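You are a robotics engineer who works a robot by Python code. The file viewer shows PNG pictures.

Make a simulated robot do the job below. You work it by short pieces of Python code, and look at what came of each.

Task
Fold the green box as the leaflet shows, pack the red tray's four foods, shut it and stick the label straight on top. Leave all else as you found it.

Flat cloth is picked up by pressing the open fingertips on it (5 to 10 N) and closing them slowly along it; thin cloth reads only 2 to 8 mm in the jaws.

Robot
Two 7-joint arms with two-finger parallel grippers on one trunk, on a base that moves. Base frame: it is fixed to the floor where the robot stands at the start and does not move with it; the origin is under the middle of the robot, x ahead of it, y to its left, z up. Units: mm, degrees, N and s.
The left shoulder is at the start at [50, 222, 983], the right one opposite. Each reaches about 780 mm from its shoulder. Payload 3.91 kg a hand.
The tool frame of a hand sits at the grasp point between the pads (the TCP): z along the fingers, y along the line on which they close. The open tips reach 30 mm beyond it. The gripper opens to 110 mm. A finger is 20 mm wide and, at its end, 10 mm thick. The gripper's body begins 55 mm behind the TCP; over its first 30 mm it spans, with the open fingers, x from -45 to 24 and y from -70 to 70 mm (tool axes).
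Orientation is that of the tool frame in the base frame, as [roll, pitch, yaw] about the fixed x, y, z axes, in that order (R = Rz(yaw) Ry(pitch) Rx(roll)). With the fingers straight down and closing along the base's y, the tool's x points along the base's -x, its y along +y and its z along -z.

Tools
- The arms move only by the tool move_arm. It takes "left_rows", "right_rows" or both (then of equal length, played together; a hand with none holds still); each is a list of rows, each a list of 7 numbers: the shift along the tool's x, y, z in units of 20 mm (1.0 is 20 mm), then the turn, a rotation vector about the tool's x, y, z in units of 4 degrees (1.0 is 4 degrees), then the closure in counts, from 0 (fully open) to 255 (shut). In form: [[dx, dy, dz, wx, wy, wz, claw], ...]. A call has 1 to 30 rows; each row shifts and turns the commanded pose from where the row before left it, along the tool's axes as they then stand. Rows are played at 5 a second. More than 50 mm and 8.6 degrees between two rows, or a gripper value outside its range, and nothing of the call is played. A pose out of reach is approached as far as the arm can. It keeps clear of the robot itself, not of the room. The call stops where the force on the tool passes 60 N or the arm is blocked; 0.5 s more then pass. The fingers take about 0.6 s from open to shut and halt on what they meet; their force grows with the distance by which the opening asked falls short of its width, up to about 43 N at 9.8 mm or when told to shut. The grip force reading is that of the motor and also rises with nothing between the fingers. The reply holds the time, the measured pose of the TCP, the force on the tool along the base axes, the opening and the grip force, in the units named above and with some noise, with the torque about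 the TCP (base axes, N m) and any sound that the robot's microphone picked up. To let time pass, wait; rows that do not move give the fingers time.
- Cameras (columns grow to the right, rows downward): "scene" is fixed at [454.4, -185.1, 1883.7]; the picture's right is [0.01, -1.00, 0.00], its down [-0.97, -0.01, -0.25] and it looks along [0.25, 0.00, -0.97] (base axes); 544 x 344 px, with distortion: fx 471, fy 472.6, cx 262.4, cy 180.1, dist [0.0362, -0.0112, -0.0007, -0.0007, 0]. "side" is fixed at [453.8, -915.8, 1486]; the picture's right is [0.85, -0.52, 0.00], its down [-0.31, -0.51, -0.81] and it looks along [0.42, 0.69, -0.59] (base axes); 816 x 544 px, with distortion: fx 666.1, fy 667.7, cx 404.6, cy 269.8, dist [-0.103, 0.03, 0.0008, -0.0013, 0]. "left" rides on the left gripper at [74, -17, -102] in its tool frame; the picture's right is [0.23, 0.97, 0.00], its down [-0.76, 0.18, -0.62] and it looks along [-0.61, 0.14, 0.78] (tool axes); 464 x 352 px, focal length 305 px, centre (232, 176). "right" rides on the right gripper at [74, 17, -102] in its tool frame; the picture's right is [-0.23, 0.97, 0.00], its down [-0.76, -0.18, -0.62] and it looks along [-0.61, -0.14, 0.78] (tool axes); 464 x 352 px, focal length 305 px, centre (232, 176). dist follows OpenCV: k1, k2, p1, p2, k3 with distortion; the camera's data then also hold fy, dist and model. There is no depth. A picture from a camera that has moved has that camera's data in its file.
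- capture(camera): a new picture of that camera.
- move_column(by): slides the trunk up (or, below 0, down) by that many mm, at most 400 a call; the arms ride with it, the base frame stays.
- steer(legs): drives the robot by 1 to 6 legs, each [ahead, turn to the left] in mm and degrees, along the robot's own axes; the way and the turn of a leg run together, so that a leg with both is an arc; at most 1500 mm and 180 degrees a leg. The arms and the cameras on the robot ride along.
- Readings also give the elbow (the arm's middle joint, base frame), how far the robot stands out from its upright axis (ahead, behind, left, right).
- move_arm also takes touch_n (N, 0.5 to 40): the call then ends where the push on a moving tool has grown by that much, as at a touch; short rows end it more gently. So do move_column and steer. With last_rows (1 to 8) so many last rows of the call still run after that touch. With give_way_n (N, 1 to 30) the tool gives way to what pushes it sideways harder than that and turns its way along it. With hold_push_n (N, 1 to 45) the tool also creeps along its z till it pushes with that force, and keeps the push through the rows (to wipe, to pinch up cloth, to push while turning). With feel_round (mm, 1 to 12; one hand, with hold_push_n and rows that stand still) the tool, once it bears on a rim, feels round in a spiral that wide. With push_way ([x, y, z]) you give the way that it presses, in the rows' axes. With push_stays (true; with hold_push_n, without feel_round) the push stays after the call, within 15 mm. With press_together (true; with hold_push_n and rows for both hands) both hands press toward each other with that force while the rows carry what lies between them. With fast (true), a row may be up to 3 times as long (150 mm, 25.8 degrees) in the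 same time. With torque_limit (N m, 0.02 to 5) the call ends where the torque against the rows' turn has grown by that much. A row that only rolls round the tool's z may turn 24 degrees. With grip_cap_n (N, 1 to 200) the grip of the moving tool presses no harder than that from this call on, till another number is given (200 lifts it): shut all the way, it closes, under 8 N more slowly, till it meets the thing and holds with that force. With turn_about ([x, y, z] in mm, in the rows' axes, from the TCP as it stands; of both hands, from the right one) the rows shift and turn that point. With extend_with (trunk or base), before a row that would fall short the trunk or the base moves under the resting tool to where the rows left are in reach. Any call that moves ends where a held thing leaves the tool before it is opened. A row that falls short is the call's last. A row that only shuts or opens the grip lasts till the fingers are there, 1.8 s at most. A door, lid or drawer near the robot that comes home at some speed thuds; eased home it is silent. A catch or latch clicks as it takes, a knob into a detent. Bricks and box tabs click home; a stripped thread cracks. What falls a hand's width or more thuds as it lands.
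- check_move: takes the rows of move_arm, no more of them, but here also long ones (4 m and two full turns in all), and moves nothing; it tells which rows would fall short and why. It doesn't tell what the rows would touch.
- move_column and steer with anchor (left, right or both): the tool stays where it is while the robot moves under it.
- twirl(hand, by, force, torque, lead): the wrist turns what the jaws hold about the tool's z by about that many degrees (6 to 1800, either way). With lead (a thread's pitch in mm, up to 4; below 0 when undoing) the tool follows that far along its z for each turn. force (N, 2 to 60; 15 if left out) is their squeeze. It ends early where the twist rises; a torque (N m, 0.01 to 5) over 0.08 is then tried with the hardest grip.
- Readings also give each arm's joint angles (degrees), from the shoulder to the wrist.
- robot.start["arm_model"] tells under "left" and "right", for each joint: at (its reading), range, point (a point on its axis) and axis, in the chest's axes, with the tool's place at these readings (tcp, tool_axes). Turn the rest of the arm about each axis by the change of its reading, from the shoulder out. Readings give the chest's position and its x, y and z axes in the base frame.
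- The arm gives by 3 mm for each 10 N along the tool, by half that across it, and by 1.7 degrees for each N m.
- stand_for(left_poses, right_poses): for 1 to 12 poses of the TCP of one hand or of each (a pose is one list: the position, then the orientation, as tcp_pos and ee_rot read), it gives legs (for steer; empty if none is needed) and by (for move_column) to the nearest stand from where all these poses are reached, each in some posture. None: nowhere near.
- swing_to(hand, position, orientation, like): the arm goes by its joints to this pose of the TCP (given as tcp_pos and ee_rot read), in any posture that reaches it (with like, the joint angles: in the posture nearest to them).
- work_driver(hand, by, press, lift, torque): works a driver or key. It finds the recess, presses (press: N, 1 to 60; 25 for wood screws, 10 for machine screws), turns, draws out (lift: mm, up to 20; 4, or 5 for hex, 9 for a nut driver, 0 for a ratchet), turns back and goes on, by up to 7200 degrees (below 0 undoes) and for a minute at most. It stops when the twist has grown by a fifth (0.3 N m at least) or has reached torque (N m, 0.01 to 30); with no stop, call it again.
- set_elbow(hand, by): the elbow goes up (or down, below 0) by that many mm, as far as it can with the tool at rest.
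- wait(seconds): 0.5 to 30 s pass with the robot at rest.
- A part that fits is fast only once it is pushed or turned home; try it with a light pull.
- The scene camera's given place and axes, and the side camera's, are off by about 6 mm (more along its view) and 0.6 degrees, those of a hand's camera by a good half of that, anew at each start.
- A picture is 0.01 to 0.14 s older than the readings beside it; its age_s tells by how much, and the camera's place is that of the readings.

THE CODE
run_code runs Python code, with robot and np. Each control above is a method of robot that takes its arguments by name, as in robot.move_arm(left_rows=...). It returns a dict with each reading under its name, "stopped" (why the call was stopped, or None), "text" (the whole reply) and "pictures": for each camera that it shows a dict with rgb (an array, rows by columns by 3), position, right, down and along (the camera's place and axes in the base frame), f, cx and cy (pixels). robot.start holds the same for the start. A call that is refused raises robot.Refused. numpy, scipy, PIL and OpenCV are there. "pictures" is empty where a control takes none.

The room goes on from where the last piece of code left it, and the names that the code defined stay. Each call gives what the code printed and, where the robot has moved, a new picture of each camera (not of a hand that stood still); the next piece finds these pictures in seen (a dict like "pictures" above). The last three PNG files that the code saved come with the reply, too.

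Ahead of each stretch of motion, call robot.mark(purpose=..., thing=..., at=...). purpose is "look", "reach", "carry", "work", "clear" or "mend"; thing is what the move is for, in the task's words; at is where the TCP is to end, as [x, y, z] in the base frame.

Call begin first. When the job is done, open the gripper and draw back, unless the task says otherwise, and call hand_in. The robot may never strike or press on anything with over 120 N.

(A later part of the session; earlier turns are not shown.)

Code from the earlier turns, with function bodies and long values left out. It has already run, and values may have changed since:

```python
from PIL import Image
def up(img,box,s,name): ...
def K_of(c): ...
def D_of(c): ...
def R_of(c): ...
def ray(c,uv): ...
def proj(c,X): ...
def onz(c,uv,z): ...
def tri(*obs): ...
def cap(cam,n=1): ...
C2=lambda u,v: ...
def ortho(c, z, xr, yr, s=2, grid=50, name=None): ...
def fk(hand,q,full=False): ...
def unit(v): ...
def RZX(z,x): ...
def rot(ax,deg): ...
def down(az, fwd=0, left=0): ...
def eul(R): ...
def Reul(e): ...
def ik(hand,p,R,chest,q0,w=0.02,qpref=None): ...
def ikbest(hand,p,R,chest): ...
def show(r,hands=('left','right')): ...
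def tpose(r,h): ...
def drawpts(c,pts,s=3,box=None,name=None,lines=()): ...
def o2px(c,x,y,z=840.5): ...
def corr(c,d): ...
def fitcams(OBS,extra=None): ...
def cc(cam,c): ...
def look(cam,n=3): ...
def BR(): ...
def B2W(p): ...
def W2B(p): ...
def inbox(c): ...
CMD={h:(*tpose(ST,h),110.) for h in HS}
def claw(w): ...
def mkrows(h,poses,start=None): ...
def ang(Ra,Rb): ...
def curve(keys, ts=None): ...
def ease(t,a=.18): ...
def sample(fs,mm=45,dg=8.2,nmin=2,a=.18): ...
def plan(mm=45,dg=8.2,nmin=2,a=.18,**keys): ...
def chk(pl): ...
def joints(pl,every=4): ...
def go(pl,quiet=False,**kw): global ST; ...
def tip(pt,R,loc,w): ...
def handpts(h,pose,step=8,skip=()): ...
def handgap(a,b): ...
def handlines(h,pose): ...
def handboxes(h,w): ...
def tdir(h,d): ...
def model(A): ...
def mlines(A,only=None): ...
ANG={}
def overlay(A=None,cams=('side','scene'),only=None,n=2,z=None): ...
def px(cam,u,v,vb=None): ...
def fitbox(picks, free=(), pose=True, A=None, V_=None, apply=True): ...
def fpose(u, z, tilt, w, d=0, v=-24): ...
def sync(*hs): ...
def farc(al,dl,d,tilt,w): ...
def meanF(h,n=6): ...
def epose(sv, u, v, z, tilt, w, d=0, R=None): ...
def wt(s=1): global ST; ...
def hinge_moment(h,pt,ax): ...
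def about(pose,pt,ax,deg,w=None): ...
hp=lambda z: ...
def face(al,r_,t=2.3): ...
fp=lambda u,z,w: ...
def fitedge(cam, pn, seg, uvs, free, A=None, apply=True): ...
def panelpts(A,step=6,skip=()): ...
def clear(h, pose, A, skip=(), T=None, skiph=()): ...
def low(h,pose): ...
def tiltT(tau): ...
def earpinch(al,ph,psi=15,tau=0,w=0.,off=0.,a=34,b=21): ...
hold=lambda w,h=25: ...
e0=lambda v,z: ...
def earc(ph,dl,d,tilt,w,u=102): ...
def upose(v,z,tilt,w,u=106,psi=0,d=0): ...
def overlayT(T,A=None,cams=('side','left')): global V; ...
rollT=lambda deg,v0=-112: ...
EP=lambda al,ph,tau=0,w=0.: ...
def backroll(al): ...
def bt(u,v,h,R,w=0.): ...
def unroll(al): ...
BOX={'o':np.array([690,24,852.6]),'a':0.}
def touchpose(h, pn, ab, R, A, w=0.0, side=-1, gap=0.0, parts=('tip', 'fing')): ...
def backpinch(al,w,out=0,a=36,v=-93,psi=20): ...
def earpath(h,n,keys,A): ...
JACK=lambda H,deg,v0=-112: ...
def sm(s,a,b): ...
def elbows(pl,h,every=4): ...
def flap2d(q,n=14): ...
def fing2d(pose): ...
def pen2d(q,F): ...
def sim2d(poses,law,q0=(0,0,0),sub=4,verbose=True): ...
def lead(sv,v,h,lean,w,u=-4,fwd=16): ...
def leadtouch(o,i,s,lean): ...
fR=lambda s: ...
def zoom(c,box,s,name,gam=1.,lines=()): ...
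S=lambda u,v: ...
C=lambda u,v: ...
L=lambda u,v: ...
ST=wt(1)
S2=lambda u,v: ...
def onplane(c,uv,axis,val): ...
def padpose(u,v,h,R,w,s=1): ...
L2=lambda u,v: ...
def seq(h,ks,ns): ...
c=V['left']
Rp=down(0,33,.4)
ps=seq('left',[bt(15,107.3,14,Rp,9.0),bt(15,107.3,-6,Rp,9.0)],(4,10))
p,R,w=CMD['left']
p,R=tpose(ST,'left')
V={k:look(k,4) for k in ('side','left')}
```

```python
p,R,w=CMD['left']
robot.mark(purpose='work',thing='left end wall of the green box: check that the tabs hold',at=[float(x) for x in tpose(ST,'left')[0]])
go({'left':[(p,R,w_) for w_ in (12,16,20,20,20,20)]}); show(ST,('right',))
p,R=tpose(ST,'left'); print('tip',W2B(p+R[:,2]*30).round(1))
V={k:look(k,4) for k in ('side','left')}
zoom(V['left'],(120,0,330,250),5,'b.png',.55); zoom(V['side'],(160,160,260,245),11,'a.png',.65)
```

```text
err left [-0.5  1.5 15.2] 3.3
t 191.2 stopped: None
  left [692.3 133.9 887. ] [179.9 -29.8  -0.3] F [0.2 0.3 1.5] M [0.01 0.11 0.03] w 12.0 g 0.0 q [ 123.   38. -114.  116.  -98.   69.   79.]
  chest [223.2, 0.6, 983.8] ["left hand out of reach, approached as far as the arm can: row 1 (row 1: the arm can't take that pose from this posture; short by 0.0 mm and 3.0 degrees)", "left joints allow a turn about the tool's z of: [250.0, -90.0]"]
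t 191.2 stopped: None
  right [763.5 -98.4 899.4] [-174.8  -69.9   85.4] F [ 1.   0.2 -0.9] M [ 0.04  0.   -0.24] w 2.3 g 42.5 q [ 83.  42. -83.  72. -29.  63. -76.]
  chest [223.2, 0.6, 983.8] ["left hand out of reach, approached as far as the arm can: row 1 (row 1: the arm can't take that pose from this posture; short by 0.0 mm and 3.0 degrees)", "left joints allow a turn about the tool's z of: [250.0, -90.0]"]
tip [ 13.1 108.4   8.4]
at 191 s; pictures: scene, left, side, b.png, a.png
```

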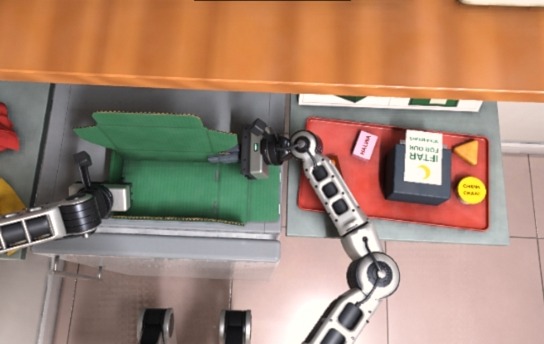

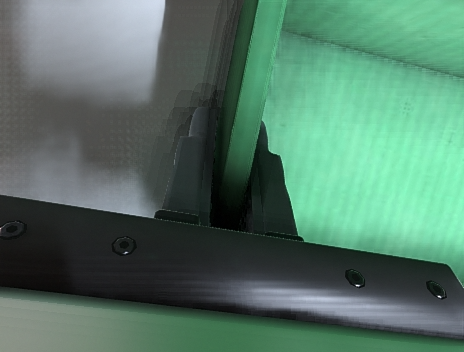

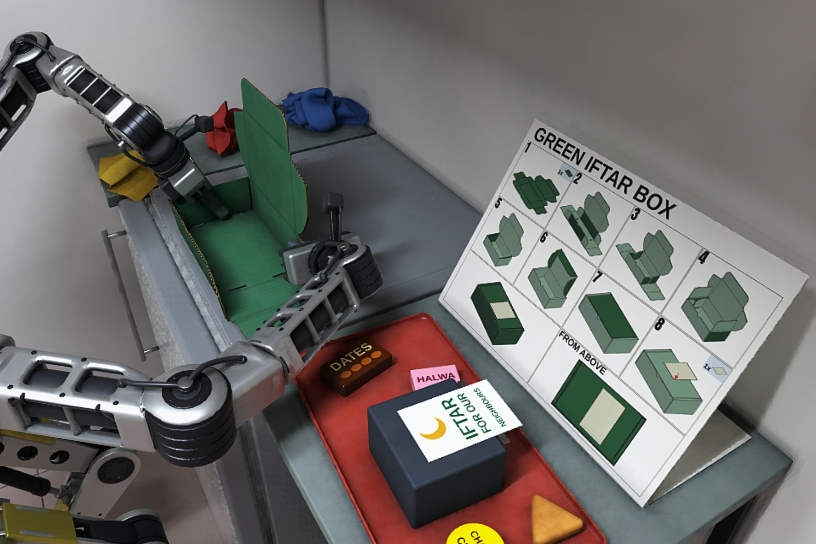

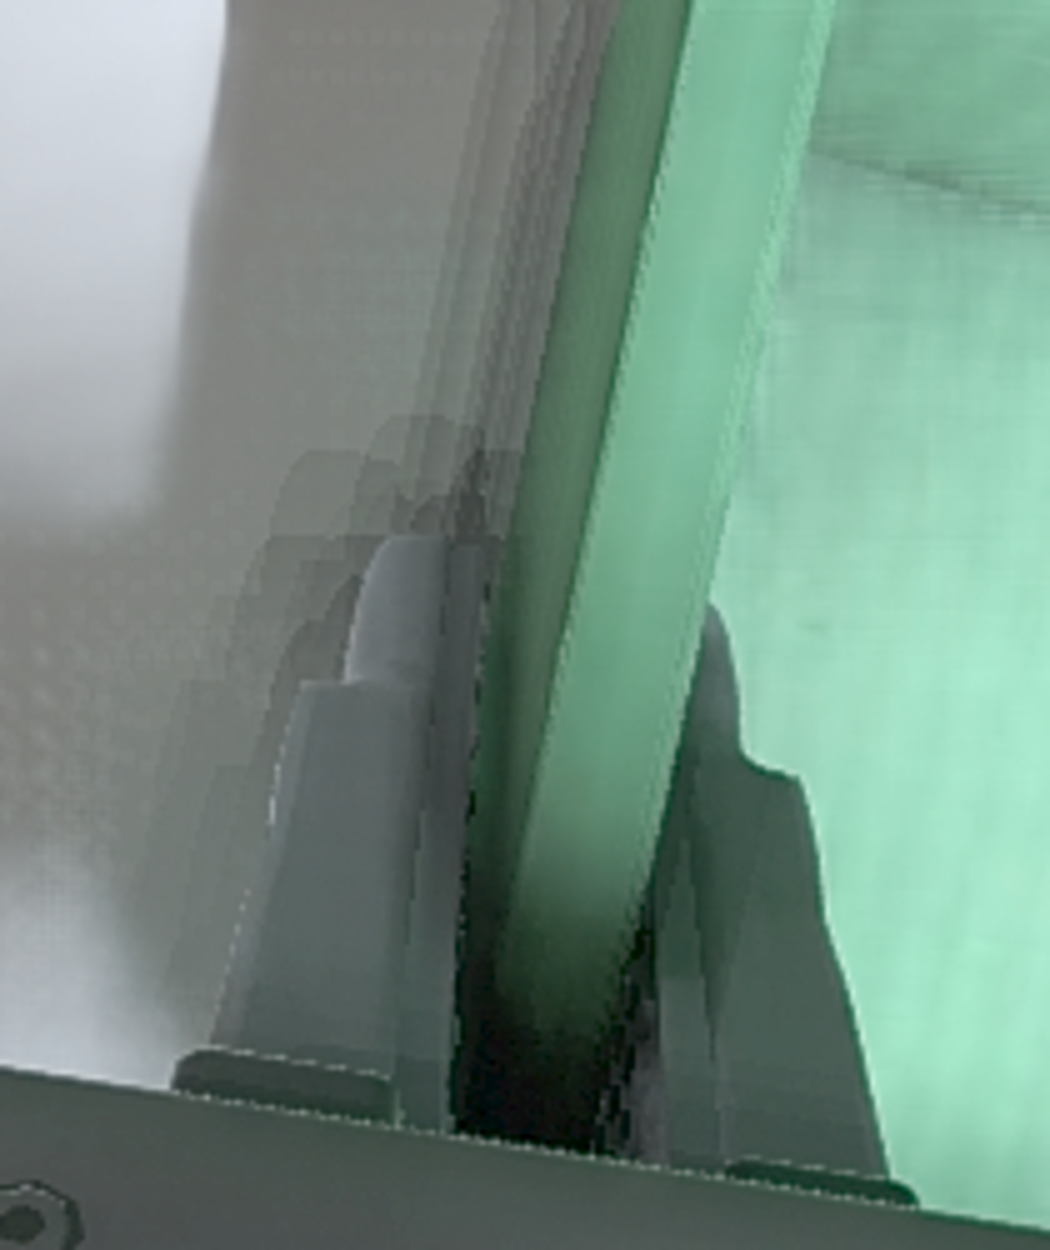

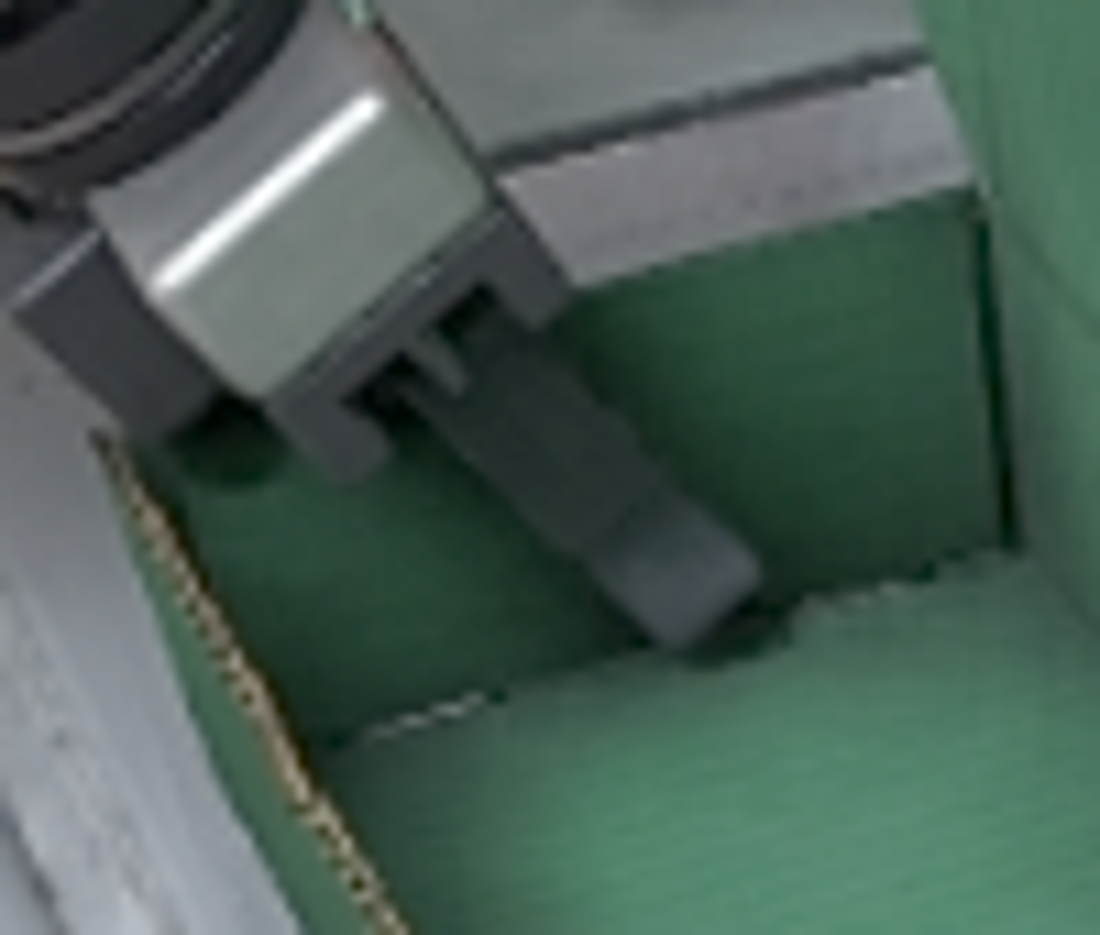

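```python
sync('left'); p,R,w=CMD['left']
ps=[(p+[0,0,dz],R,w_) for dz,w_ in ((.5,16),(1.5,20),(3,22),(4,22),(4,22),(4,22),(4,22))]
go({'left':ps}); show(ST,('right',))
V={k:look(k,4) for k in ('side','left')}
zoom(V['left'],(120,0,330,250),5,'b.png',.55); zoom(V['side'],(160,160,260,245),11,'a.png',.65)
```

```text
err left [-1.1 -0.9 -5.5] 1.5
t 193.0 stopped: None
  left [691.2 133.  885.5] [179.6 -28.3   0. ] F [-1.2 -2.  17.3] M [0.09 1.1  0.1 ] w 22.1 g 0.0 q [ 122.   38. -114.  115.  -97.   69.   78.]
  chest [222.5, -0.0, 983.7] ["left joints allow a turn about the tool's z of: [250.0, -90.0]"]
t 193.0 stopped: None
  right [762.2 -98.7 897.8] [-175.   -69.7   85.6] F [ 0.3  0.5 -0.3] M [-0.06 -0.02 -0.24] w 2.3 g 42.9 q [ 83.  42. -83.  72. -29.  63. -76.]
  chest [222.5, -0.0, 983.7] ["left joints allow a turn about the tool's z of: [250.0, -90.0]"]
at 193 s; pictures: scene, left, side, b.png, a.png
```

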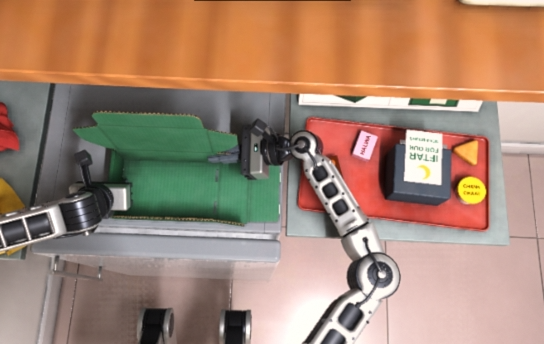

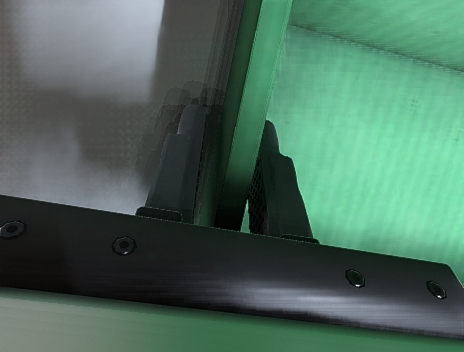

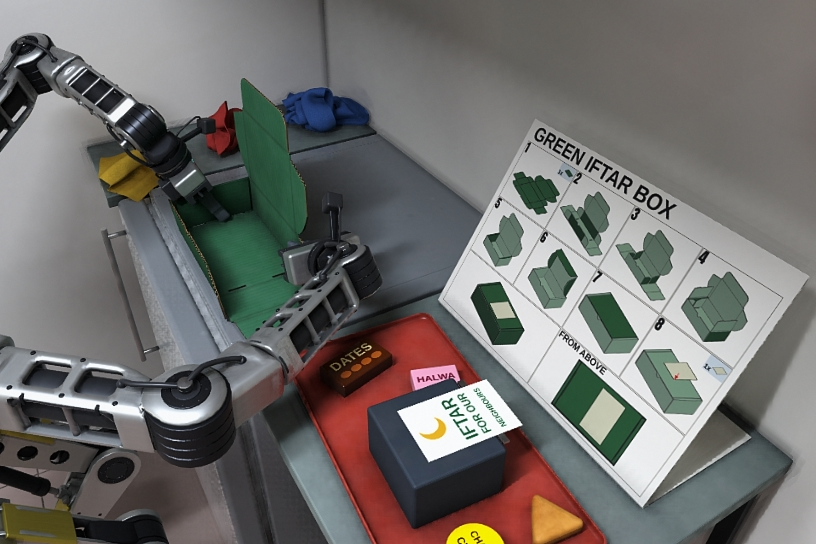

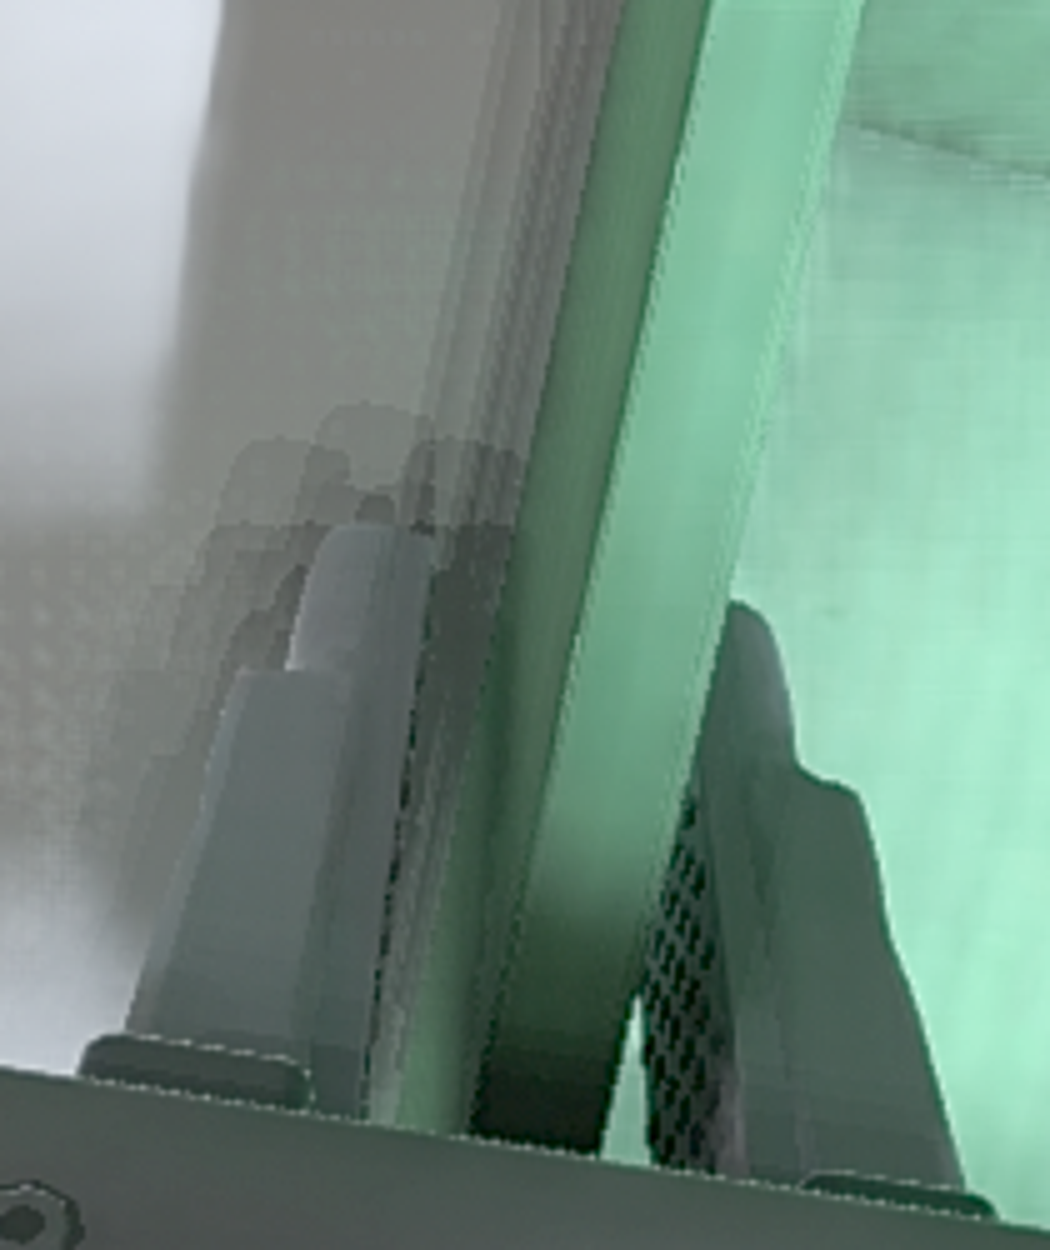

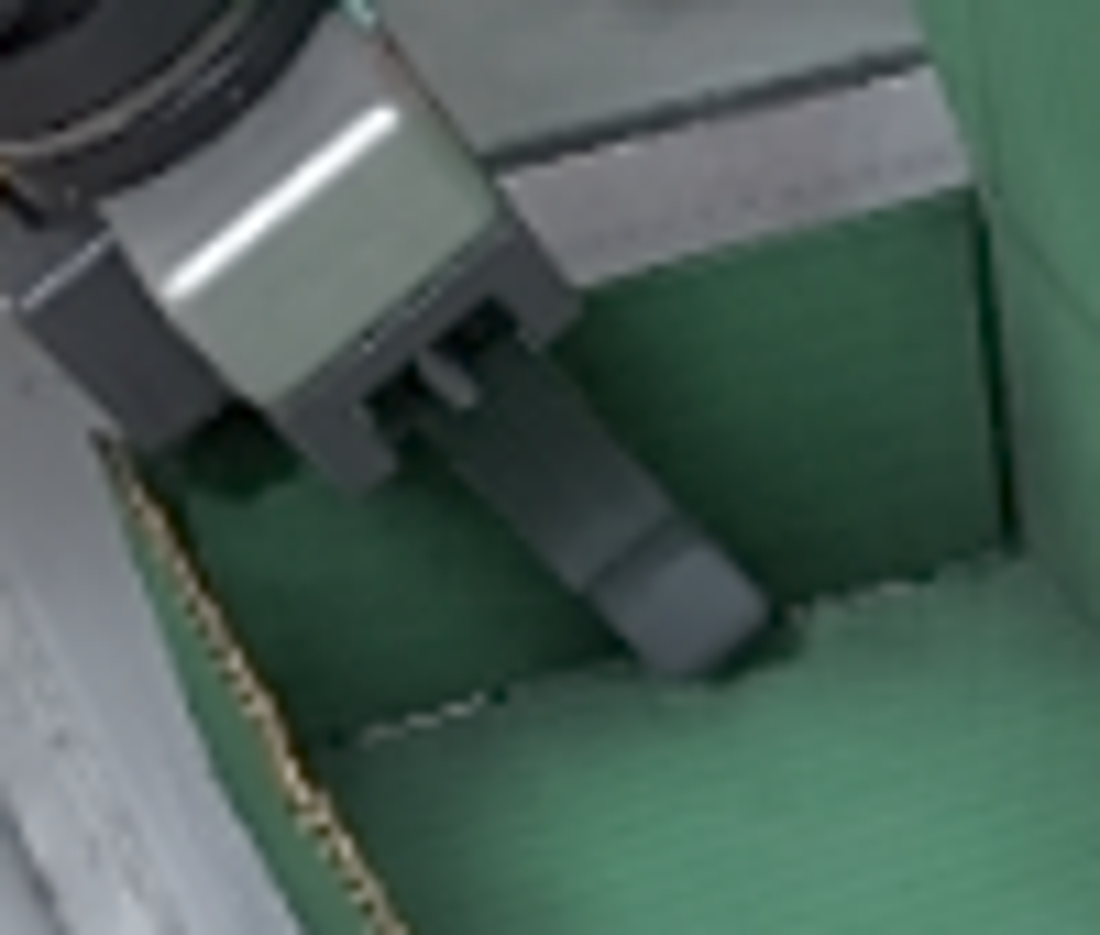

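```python
CMD['left']=(np.array([692.8,132.4,875.8]),CMD['left'][1],22.)
p,R,w=CMD['left']
go({'left':[(p+[0,0,dz],R,22) for dz in (3,7,11,14,16,16,16,16)]}); show(ST,('right',))
V={k:look(k,4) for k in ('side','left')}
zoom(V['left'],(120,0,330,250),5,'b.png',.55); zoom(V['side'],(160,160,260,245),11,'a.png',.65)
```

```text
err left [0.6 2.1 0.8] 0.3
t 194.7 stopped: None
  left [693.4 134.5 892.6] [ 1.798e+02 -2.960e+01 -1.000e-01] F [-0.1  0.1  0. ] M [ 0.   -0.06 -0.01] w 22.1 g 0.0 q [ 123.   39. -113.  116.  -97.   70.   78.]
  chest [222.2, -0.1, 983.4] ["left joints allow a turn about the tool's z of: [250.0, -90.0]"]
t 194.7 stopped: None
  right [762.6 -98.4 897.5] [-174.7  -69.8   85.7] F [-0.8 -0.5  0.3] M [-0.01  0.04 -0.04] w 2.3 g 42.7 q [ 83.  42. -83.  72. -29.  64. -76.]
  chest [222.2, -0.1, 983.4] ["left joints allow a turn about the tool's z of: [250.0, -90.0]"]
at 195 s; pictures: scene, left, side, b.png, a.png
```

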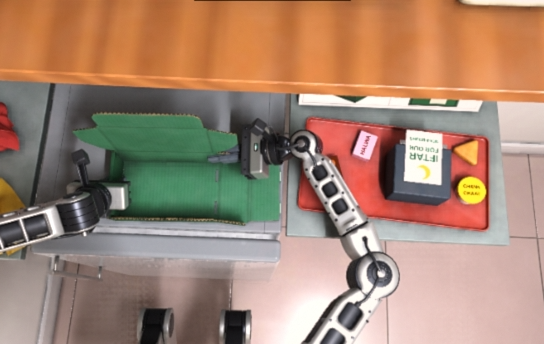

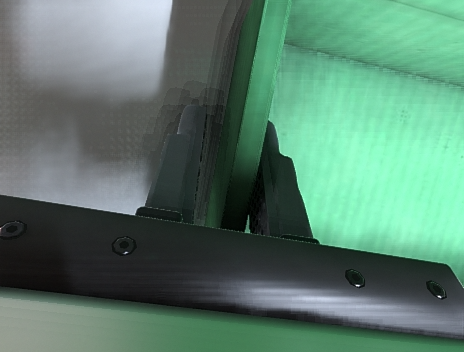

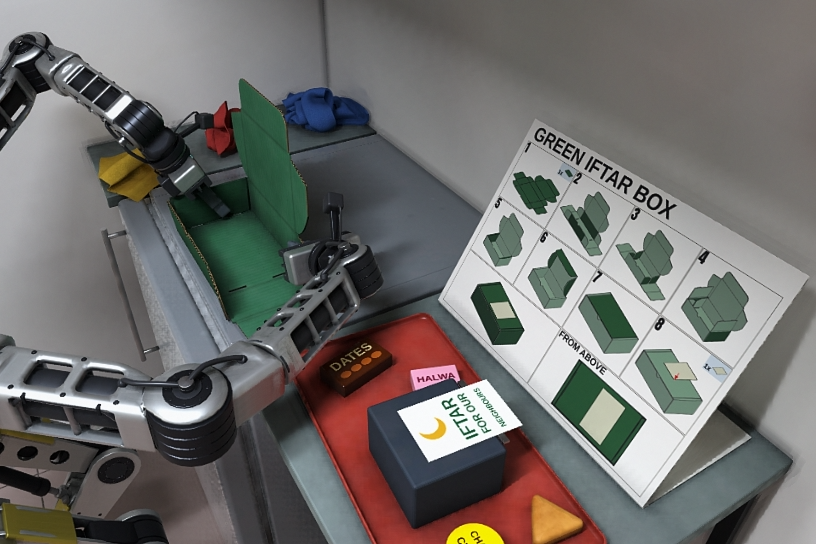

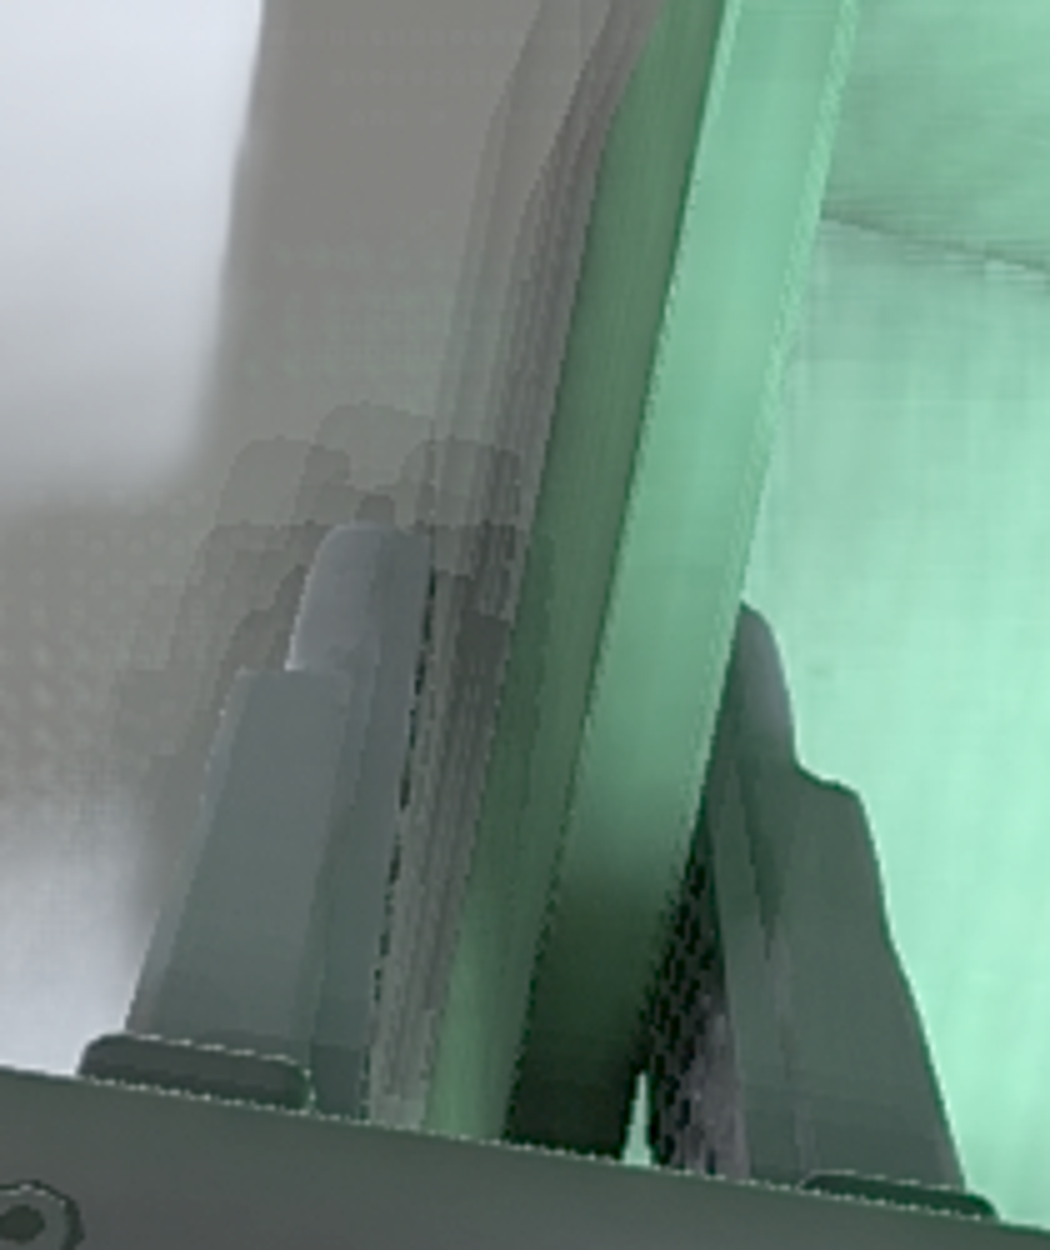

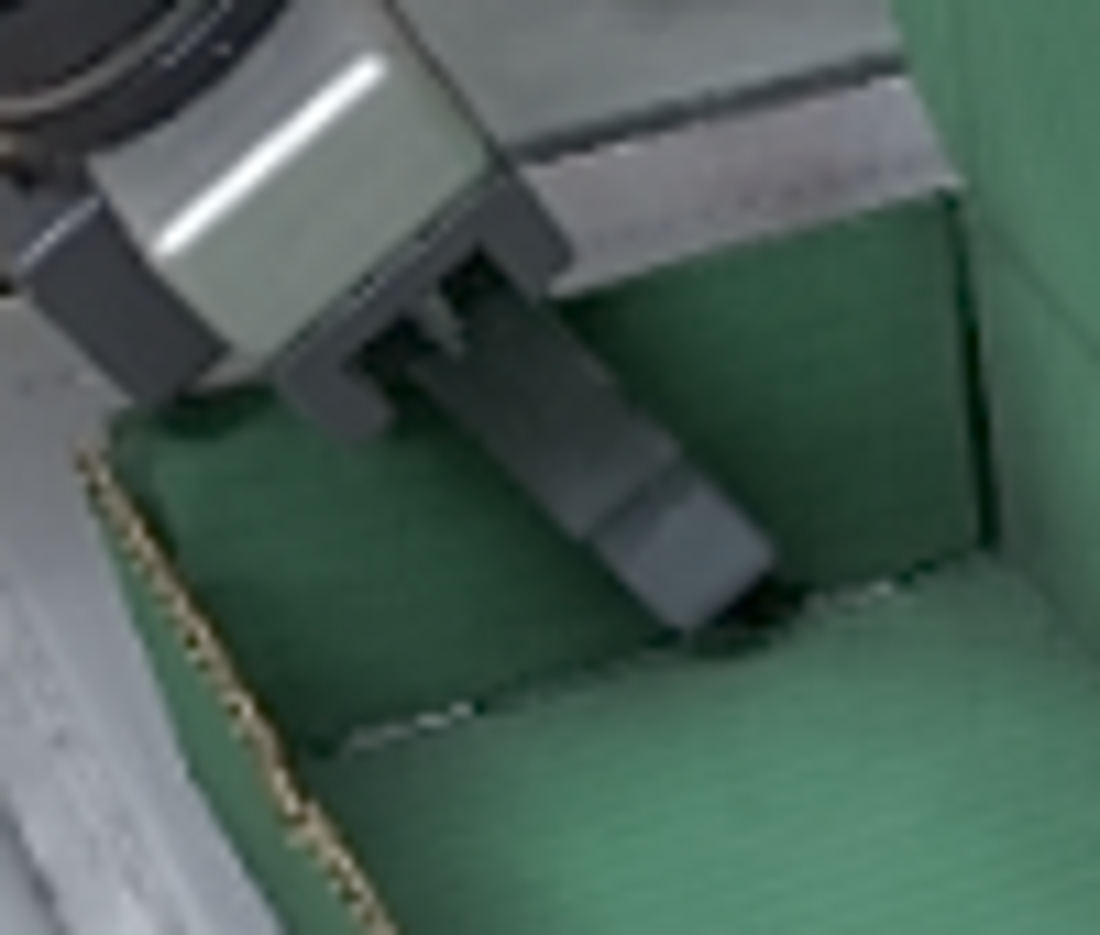

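```python
c=V['left']
for nm,h,uvs in [('foot',-1.3,[(605,140),(425,1130)]),('top outer',64.7,[(722,5),(505,1135)]),('top inner',64.7,[(857,5),(620,1150)]),('back crease',0,[(830,217),(1045,268)])]:
    print(nm,[onplane(c,L(*uv),2,h).round(1) for uv in uvs])
cR=look('right',4); a=ortho(cR,852.6,(620,740),(-130,-40),9,10); Image.fromarray((255*(a/255.)**.8).astype(np.uint8)).save('a.png')
ANG.update(F=83,B=88,iL=180,oL=90)
V=overlay(ANG,('side','scene'))
```

```text
foot [array([ 67.3, 109.7,  -1.3]), array([-40.6, 109.3,  -1.3])]
top outer [array([ 56. , 110. ,  64.7]), array([-18. , 109.8,  64.7])]
top inner [array([ 58. , 101.6,  64.7]), array([-17.9, 101.6,  64.7])]
back crease [array([64.8, 85.1,  0. ]), array([65. , 60.8, -0. ])]
at 195 s; pictures: a.png, side.png, scene.png
```

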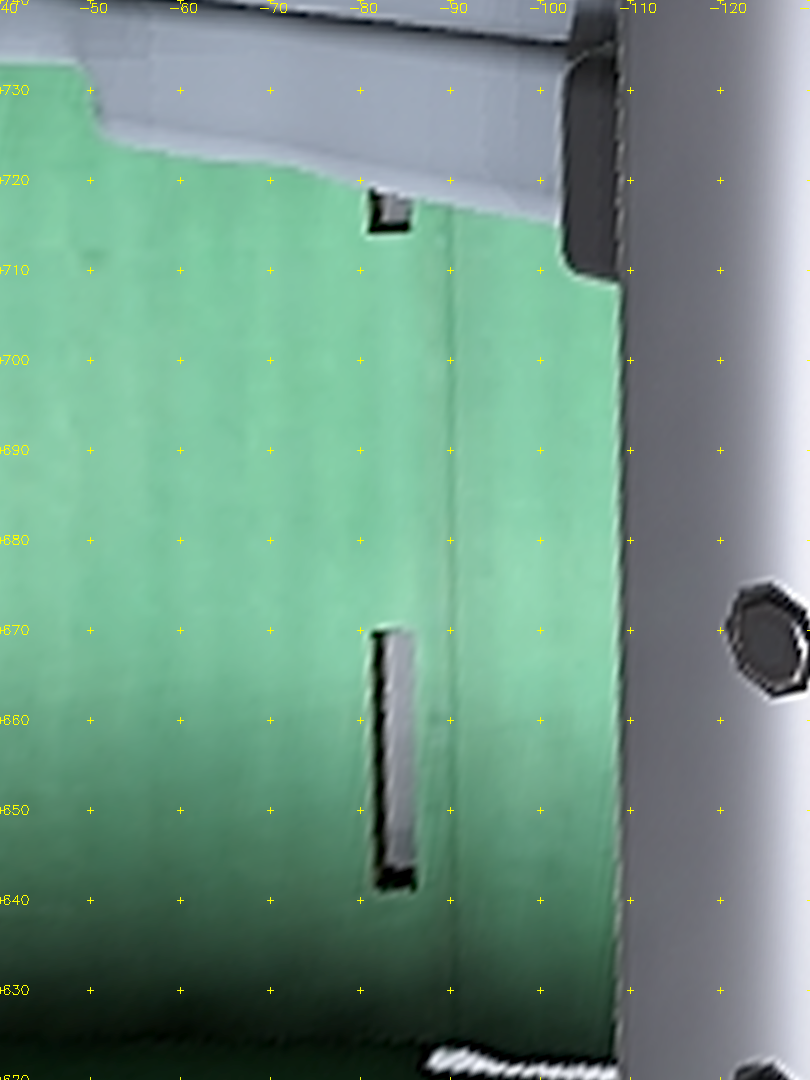

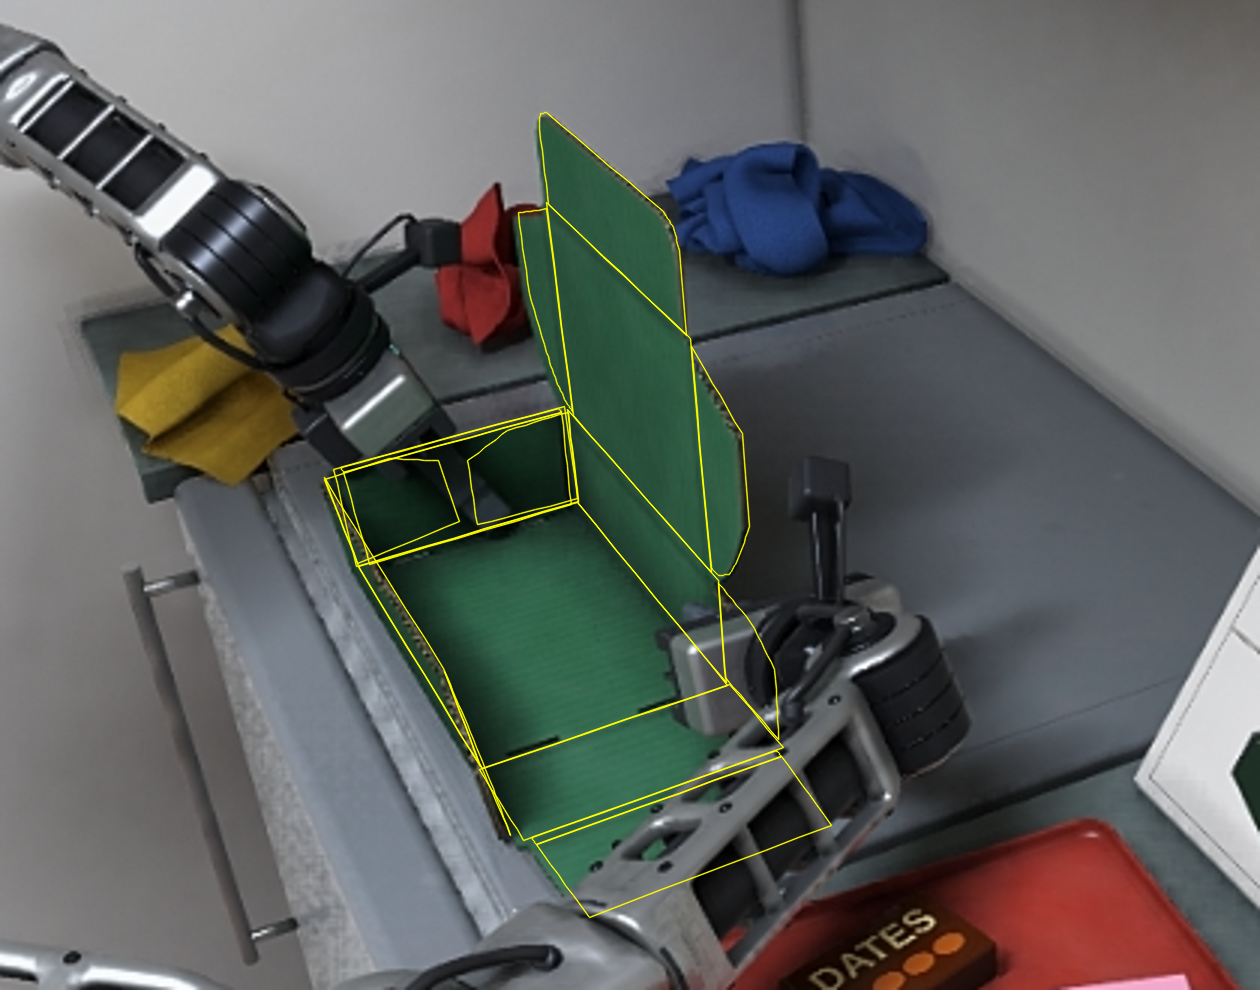

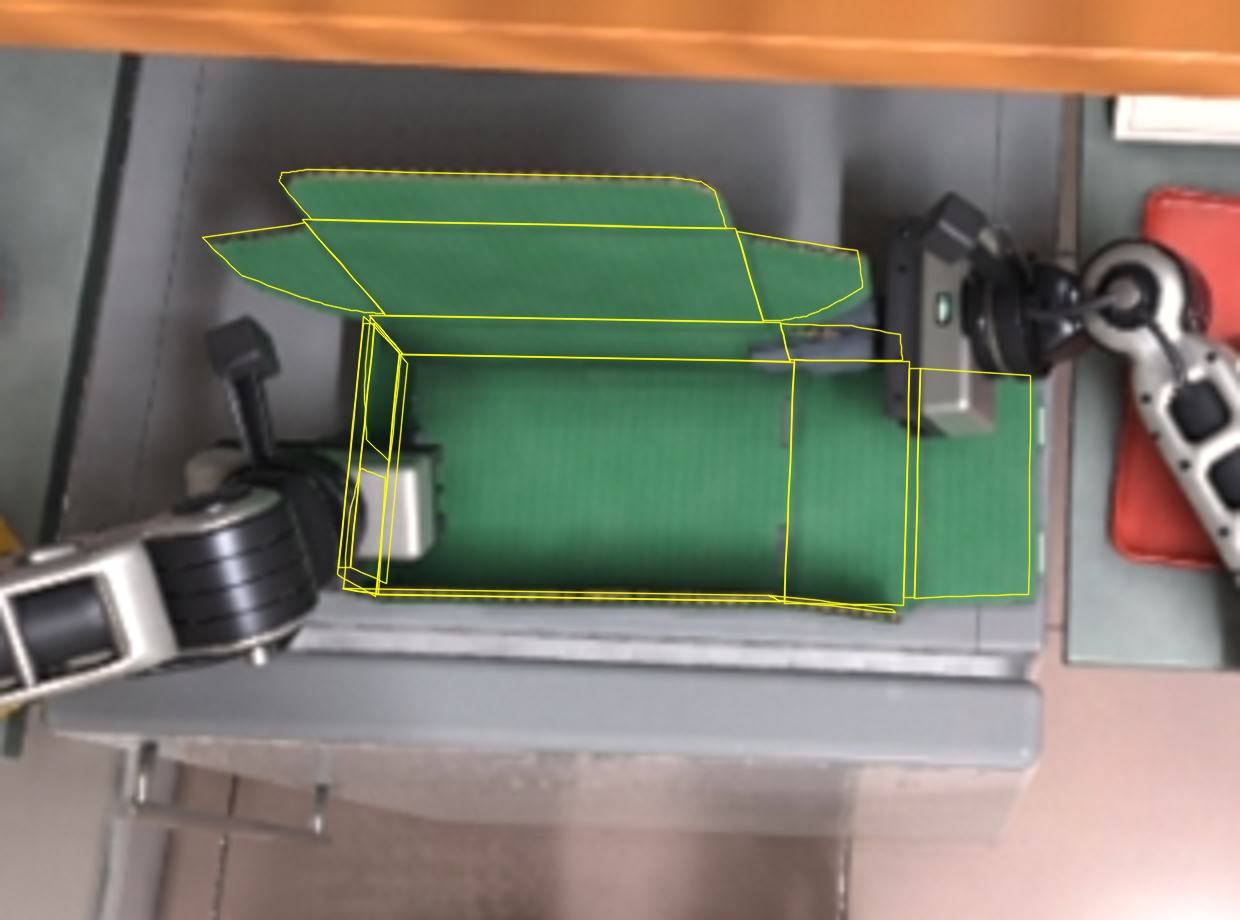

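```python
BOX['o']=np.array([691.9,21.8,852.6]); BOX['a']=.25
ANG.update(F=83,B=88,iL=180,oL=90,eFL=90,eBL=90,eFR=-5,eBR=0,oR=0,iR=0)
p,R=tpose(ST,'right'); print('right tip',W2B(p+R[:,2]*30).round(1), 'left tip cmd',W2B(CMD['left'][0]+CMD['left'][1][:,2]*30).round(1))
kFR=[(-5,22,46,90,5,33,8,83),(25,22,47,85,5,32,0,86),(55,22,48,75,5,30,0,86),(85,22,48,62,4,26,0,84),(112,22,49,48,3,20,0,83),(136,22,50,35,0,14,0,83),(158,22,51,25,-3,10,0,83)]
pF=earpath('right','F',kFR,ANG)
pr,Rr_,_=CMD['right']
out=[(pr-Rr_[:,2]*8,Rr_,20),bt(72,-135,58,down(88,0,66),22),bt(66,-163,80,down(89,0,58),18),bt(10,-172,92,down(90,2,46),6),bt(-70,-165,88,down(90,4,37),0),bt(-100,-160,55,down(90,5,33),0)]
pl=plan(right=out+pF[:1],mm=32,dg=7)
for p_ in pl['right']: print(W2B(p_[0]+p_[1][:,2]*30).round(),round(p_[2]),clear('right',p_,dict(ANG,B=86)),low('right',p_))
for k,p_ in zip(kFR,pF): print(k[0],W2B(p_[0]+p_[1][:,2]*30).round(),clear('right',p_,dict(ANG,B=83,eFR=k[0],F=k[-1]),skip=('eFR',)),low('right',p_),round(handgap(CMD['left'],p_)))
pl2={'right':pl['right']+sample({'right':curve(pF)},mm=12,dg=6)['right']}; chk(pl2); joints(pl2)
```

```text
right tip [ 69.6 -92.3  34.6] left tip cmd [ 16.3 110.4  13.2]
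[ 71. -92.  37.] 10 [(1.1, 'eBR', 'fing'), (1.3, 'B', 'tip'), (11.7, 'fR', 'fing')] (29.2, 'rear')
[  71. -103.   41.] 21 [(6.4, 'eBR', 'fing'), (6.6, 'B', 'tip'), (13.3, 'lid', 'tip')] (33.7, 'tip')
[  72. -130.   55.] 22 [(7.1, 'eBR', 'tip'), (13.0, 'fR', 'tip'), (16.9, 'B', 'tip')] (47.5, 'tip')
[  70. -152.   70.] 21 [(6.3, 'eBR', 'tip'), (14.9, 'fR', 'tip'), (39.4, 'B', 'tip')] (63.4, 'tip')
[  64. -164.   82.] 17 [(17.2, 'fR', 'tip'), (20.2, 'eBR', 'tip'), (54.0, 'B', 'tip')] (75.8, 'tip')
[  42. -169.   89.] 12 [(24.7, 'fR', 'tip'), (33.7, 'eBR', 'tip'), (63.1, 'B', 'tip')] (83.8, 'tip')
[  13. -172.   92.] 6 [(52.0, 'fR', 'fing'), (58.4, 'eBR', 'tip'), (80.1, 'B', 'tip')] (87.2, 'tip')
[ -15. -171.   91.] 3 [(63.6, 'eFR', 'tip'), (75.9, 'fR', 'rack'), (80.1, 'F', 'tip')] (86.2, 'tip')
[ -46. -168.   89.] 1 [(40.3, 'eFR', 'tip'), (61.8, 'F', 'tip'), (82.6, 'oR', 'tip')] (85.1, 'tip')
[ -72. -165.   88.] 0 [(29.4, 'eFR', 'tip'), (53.6, 'F', 'tip'), (81.7, 'oR', 'tip')] (83.7, 'tip')
[ -95. -162.   67.] 0 [(12.2, 'eFR', 'tip'), (44.2, 'F', 'tip'), (63.8, 'oR', 'tip')] (63.2, 'tip')
[-103. -157.   42.] 0 [(10.7, 'eFR', 'tip'), (41.6, 'F', 'tip'), (43.2, 'oR', 'tip')] (38.2, 'tip')
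[-104. -154.   24.] 0 [(6.8, 'eFR', 'fing'), (30.6, 'oR', 'tip'), (36.8, 'sR', 'tip')] (20.5, 'tip')
[-104. -153.   18.] 0 [(7.4, 'eFR', 'fing'), (27.0, 'oR', 'tip'), (34.4, 'sR', 'tip')] (14.2, 'tip')
-5 [-104. -153.   18.] [(27.0, 'oR', 'tip'), (34.4, 'sR', 'tip'), (37.5, 'iR', 'tip')] (14.2, 'tip') 209
25 [ -64. -159.   22.] [(16.9, 'oR', 'tip'), (19.7, 'sR', 'tip'), (23.0, 'iR', 'tip')] (19.3, 'tip') 210
55 [ -39. -149.   24.] [(18.6, 'oR', 'tip'), (25.8, 'sR', 'tip'), (30.2, 'iR', 'tip')] (21.1, 'tip') 197
85 [ -25. -128.   27.] [(21.2, 'oR', 'tip'), (30.2, 'base', 'tip'), (39.2, 'F', 'tip')] (23.7, 'tip') 180
112 [ -21. -105.   28.] [(21.3, 'fR', 'cam'), (21.4, 'lid', 'cam'), (23.3, 'oR', 'tip')] (25.8, 'tip') 153
136 [-27. -83.  27.] [(11.1, 'lid', 'cam'), (15.5, 'fR', 'cam'), (17.2, 'tuck', 'cam')] (26.5, 'tip') 119
158 [-38. -69.  26.] [(11.0, 'lid', 'cam'), (19.4, 'fR', 'cam'), (21.3, 'F', 'tip')] (26.5, 'tip') 97
43 rows: every row is in reach
right 0 [764. -98. 900.] 0.0 [ 84.  41. -83.  72. -29.  64. -75.]
right 4 [ 757. -167.  951.] 0.0 [ 96.  47. -86.  71. -37.  76. -68.]
right 8 [ 645. -166.  965.] 0.0 [109.  61. -90. 105. -51.  73. -44.]
right 12 [ 586. -149.  902.] 0.0 [108.  66. -94. 124. -63.  65. -32.]
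right 16 [ 603. -151.  898.] 0.0 [108.  64. -95. 121. -64.  65. -33.]
right 20 [ 643. -148.  902.] 0.0 [108.  58. -96. 111. -63.  67. -27.]
right 24 [ 661. -129.  905.] 0.0 [110.  51. -98. 106. -63.  69. -14.]
right 28 [ 668. -108.  908.] 0.0 [ 112.   44. -100.  102.  -63.   70.    0.]
right 32 [669. -87. 909.] 0.0 [ 115.   37. -103.   99.  -63.   73.   14.]
right 36 [665. -67. 909.] 0.0 [ 117.   30. -105.   96.  -61.   76.   26.]
right 40 [657. -54. 908.] 0.0 [ 118.   26. -106.   93.  -58.   78.   35.]
right 42 [656. -52. 908.] 0.0 [ 118.   26. -106.   93.  -58.   78.   37.]
at 195 s; pictures: scene, side
```

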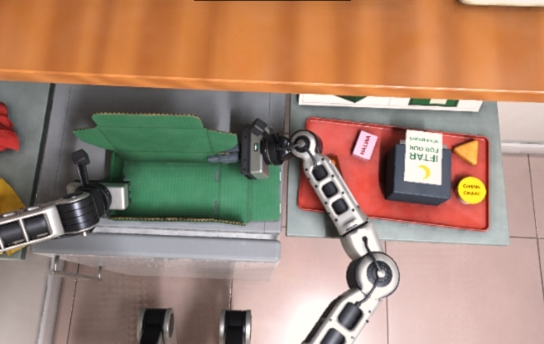

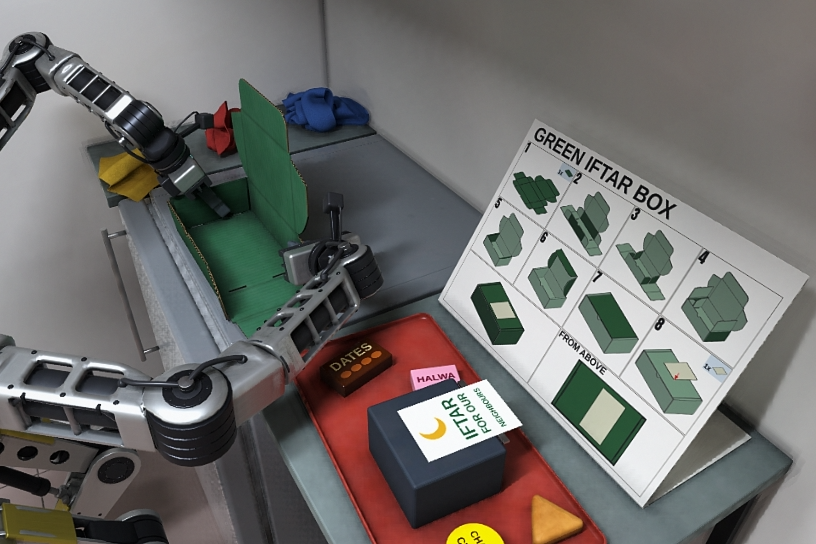

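```python
p,R,w=CMD['left']; dv=BR()@np.array([0,-2.3,0])
HL=(np.r_[p[:2]+dv[:2],882.3],R,6.)
robot.mark(purpose='reach',thing='finished left end of the green box, to hold it',at=[float(HL[0][0]),float(HL[0][1]),887.])
go({'left':seq('left',[(HL[0]+[0,0,2],R,14),HL],(3,3))+[HL]*2})
robot.mark(purpose='reach',thing='front-right ear of the green box',at=[float(x) for x in pl['right'][-1][0]])
go(pl); show(ST,('left',))
V=overlay(dict(ANG,B=83),('side','scene','right'))
```

```text
err left [-0.1  0.7  5.5] 0.8
t 196.6 stopped: None
  left [692.7 130.8 887.8] [179.8 -29.   -0.4] F [-1.  -0.3 10.7] M [ 0.11  0.56 -0.01] w 9.0 g 12.3 q [ 122.   38. -113.  115.  -97.   70.   78.]
  chest [222.8, -0.6, 983.5] ["left joints allow a turn about the tool's z of: [250.0, -90.0]"]
  err right [-1.6 -2.7 -3. ] 0.7
t 199.8 stopped: None
  right [ 584.1 -150.7  892.5] [174.7 -33.6  90.6] F [ 0.4 -0.3  0.2] M [-0.02  0.04 -0.03] w 0.1 g 33.0 q [108.  67. -96. 125. -64.  64. -33.]
  chest [221.7, 0.4, 981.9] ["right joints allow a turn about the tool's z of: [210.0, -140.0]"]
t 199.8 stopped: None
  left [692.7 130.8 887.8] [ 1.798e+02 -2.900e+01 -1.000e-01] F [-0.8  0.2 11. ] M [0.08 0.57 0.02] w 9.0 g 12.5 q [ 122.   38. -113.  115.  -97.   70.   78.]
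  chest [221.7, 0.4, 981.9] ["right joints allow a turn about the tool's z of: [210.0, -140.0]"]
at 200 s; pictures: scene, right, left, side, side.png, scene.png, right.png
```

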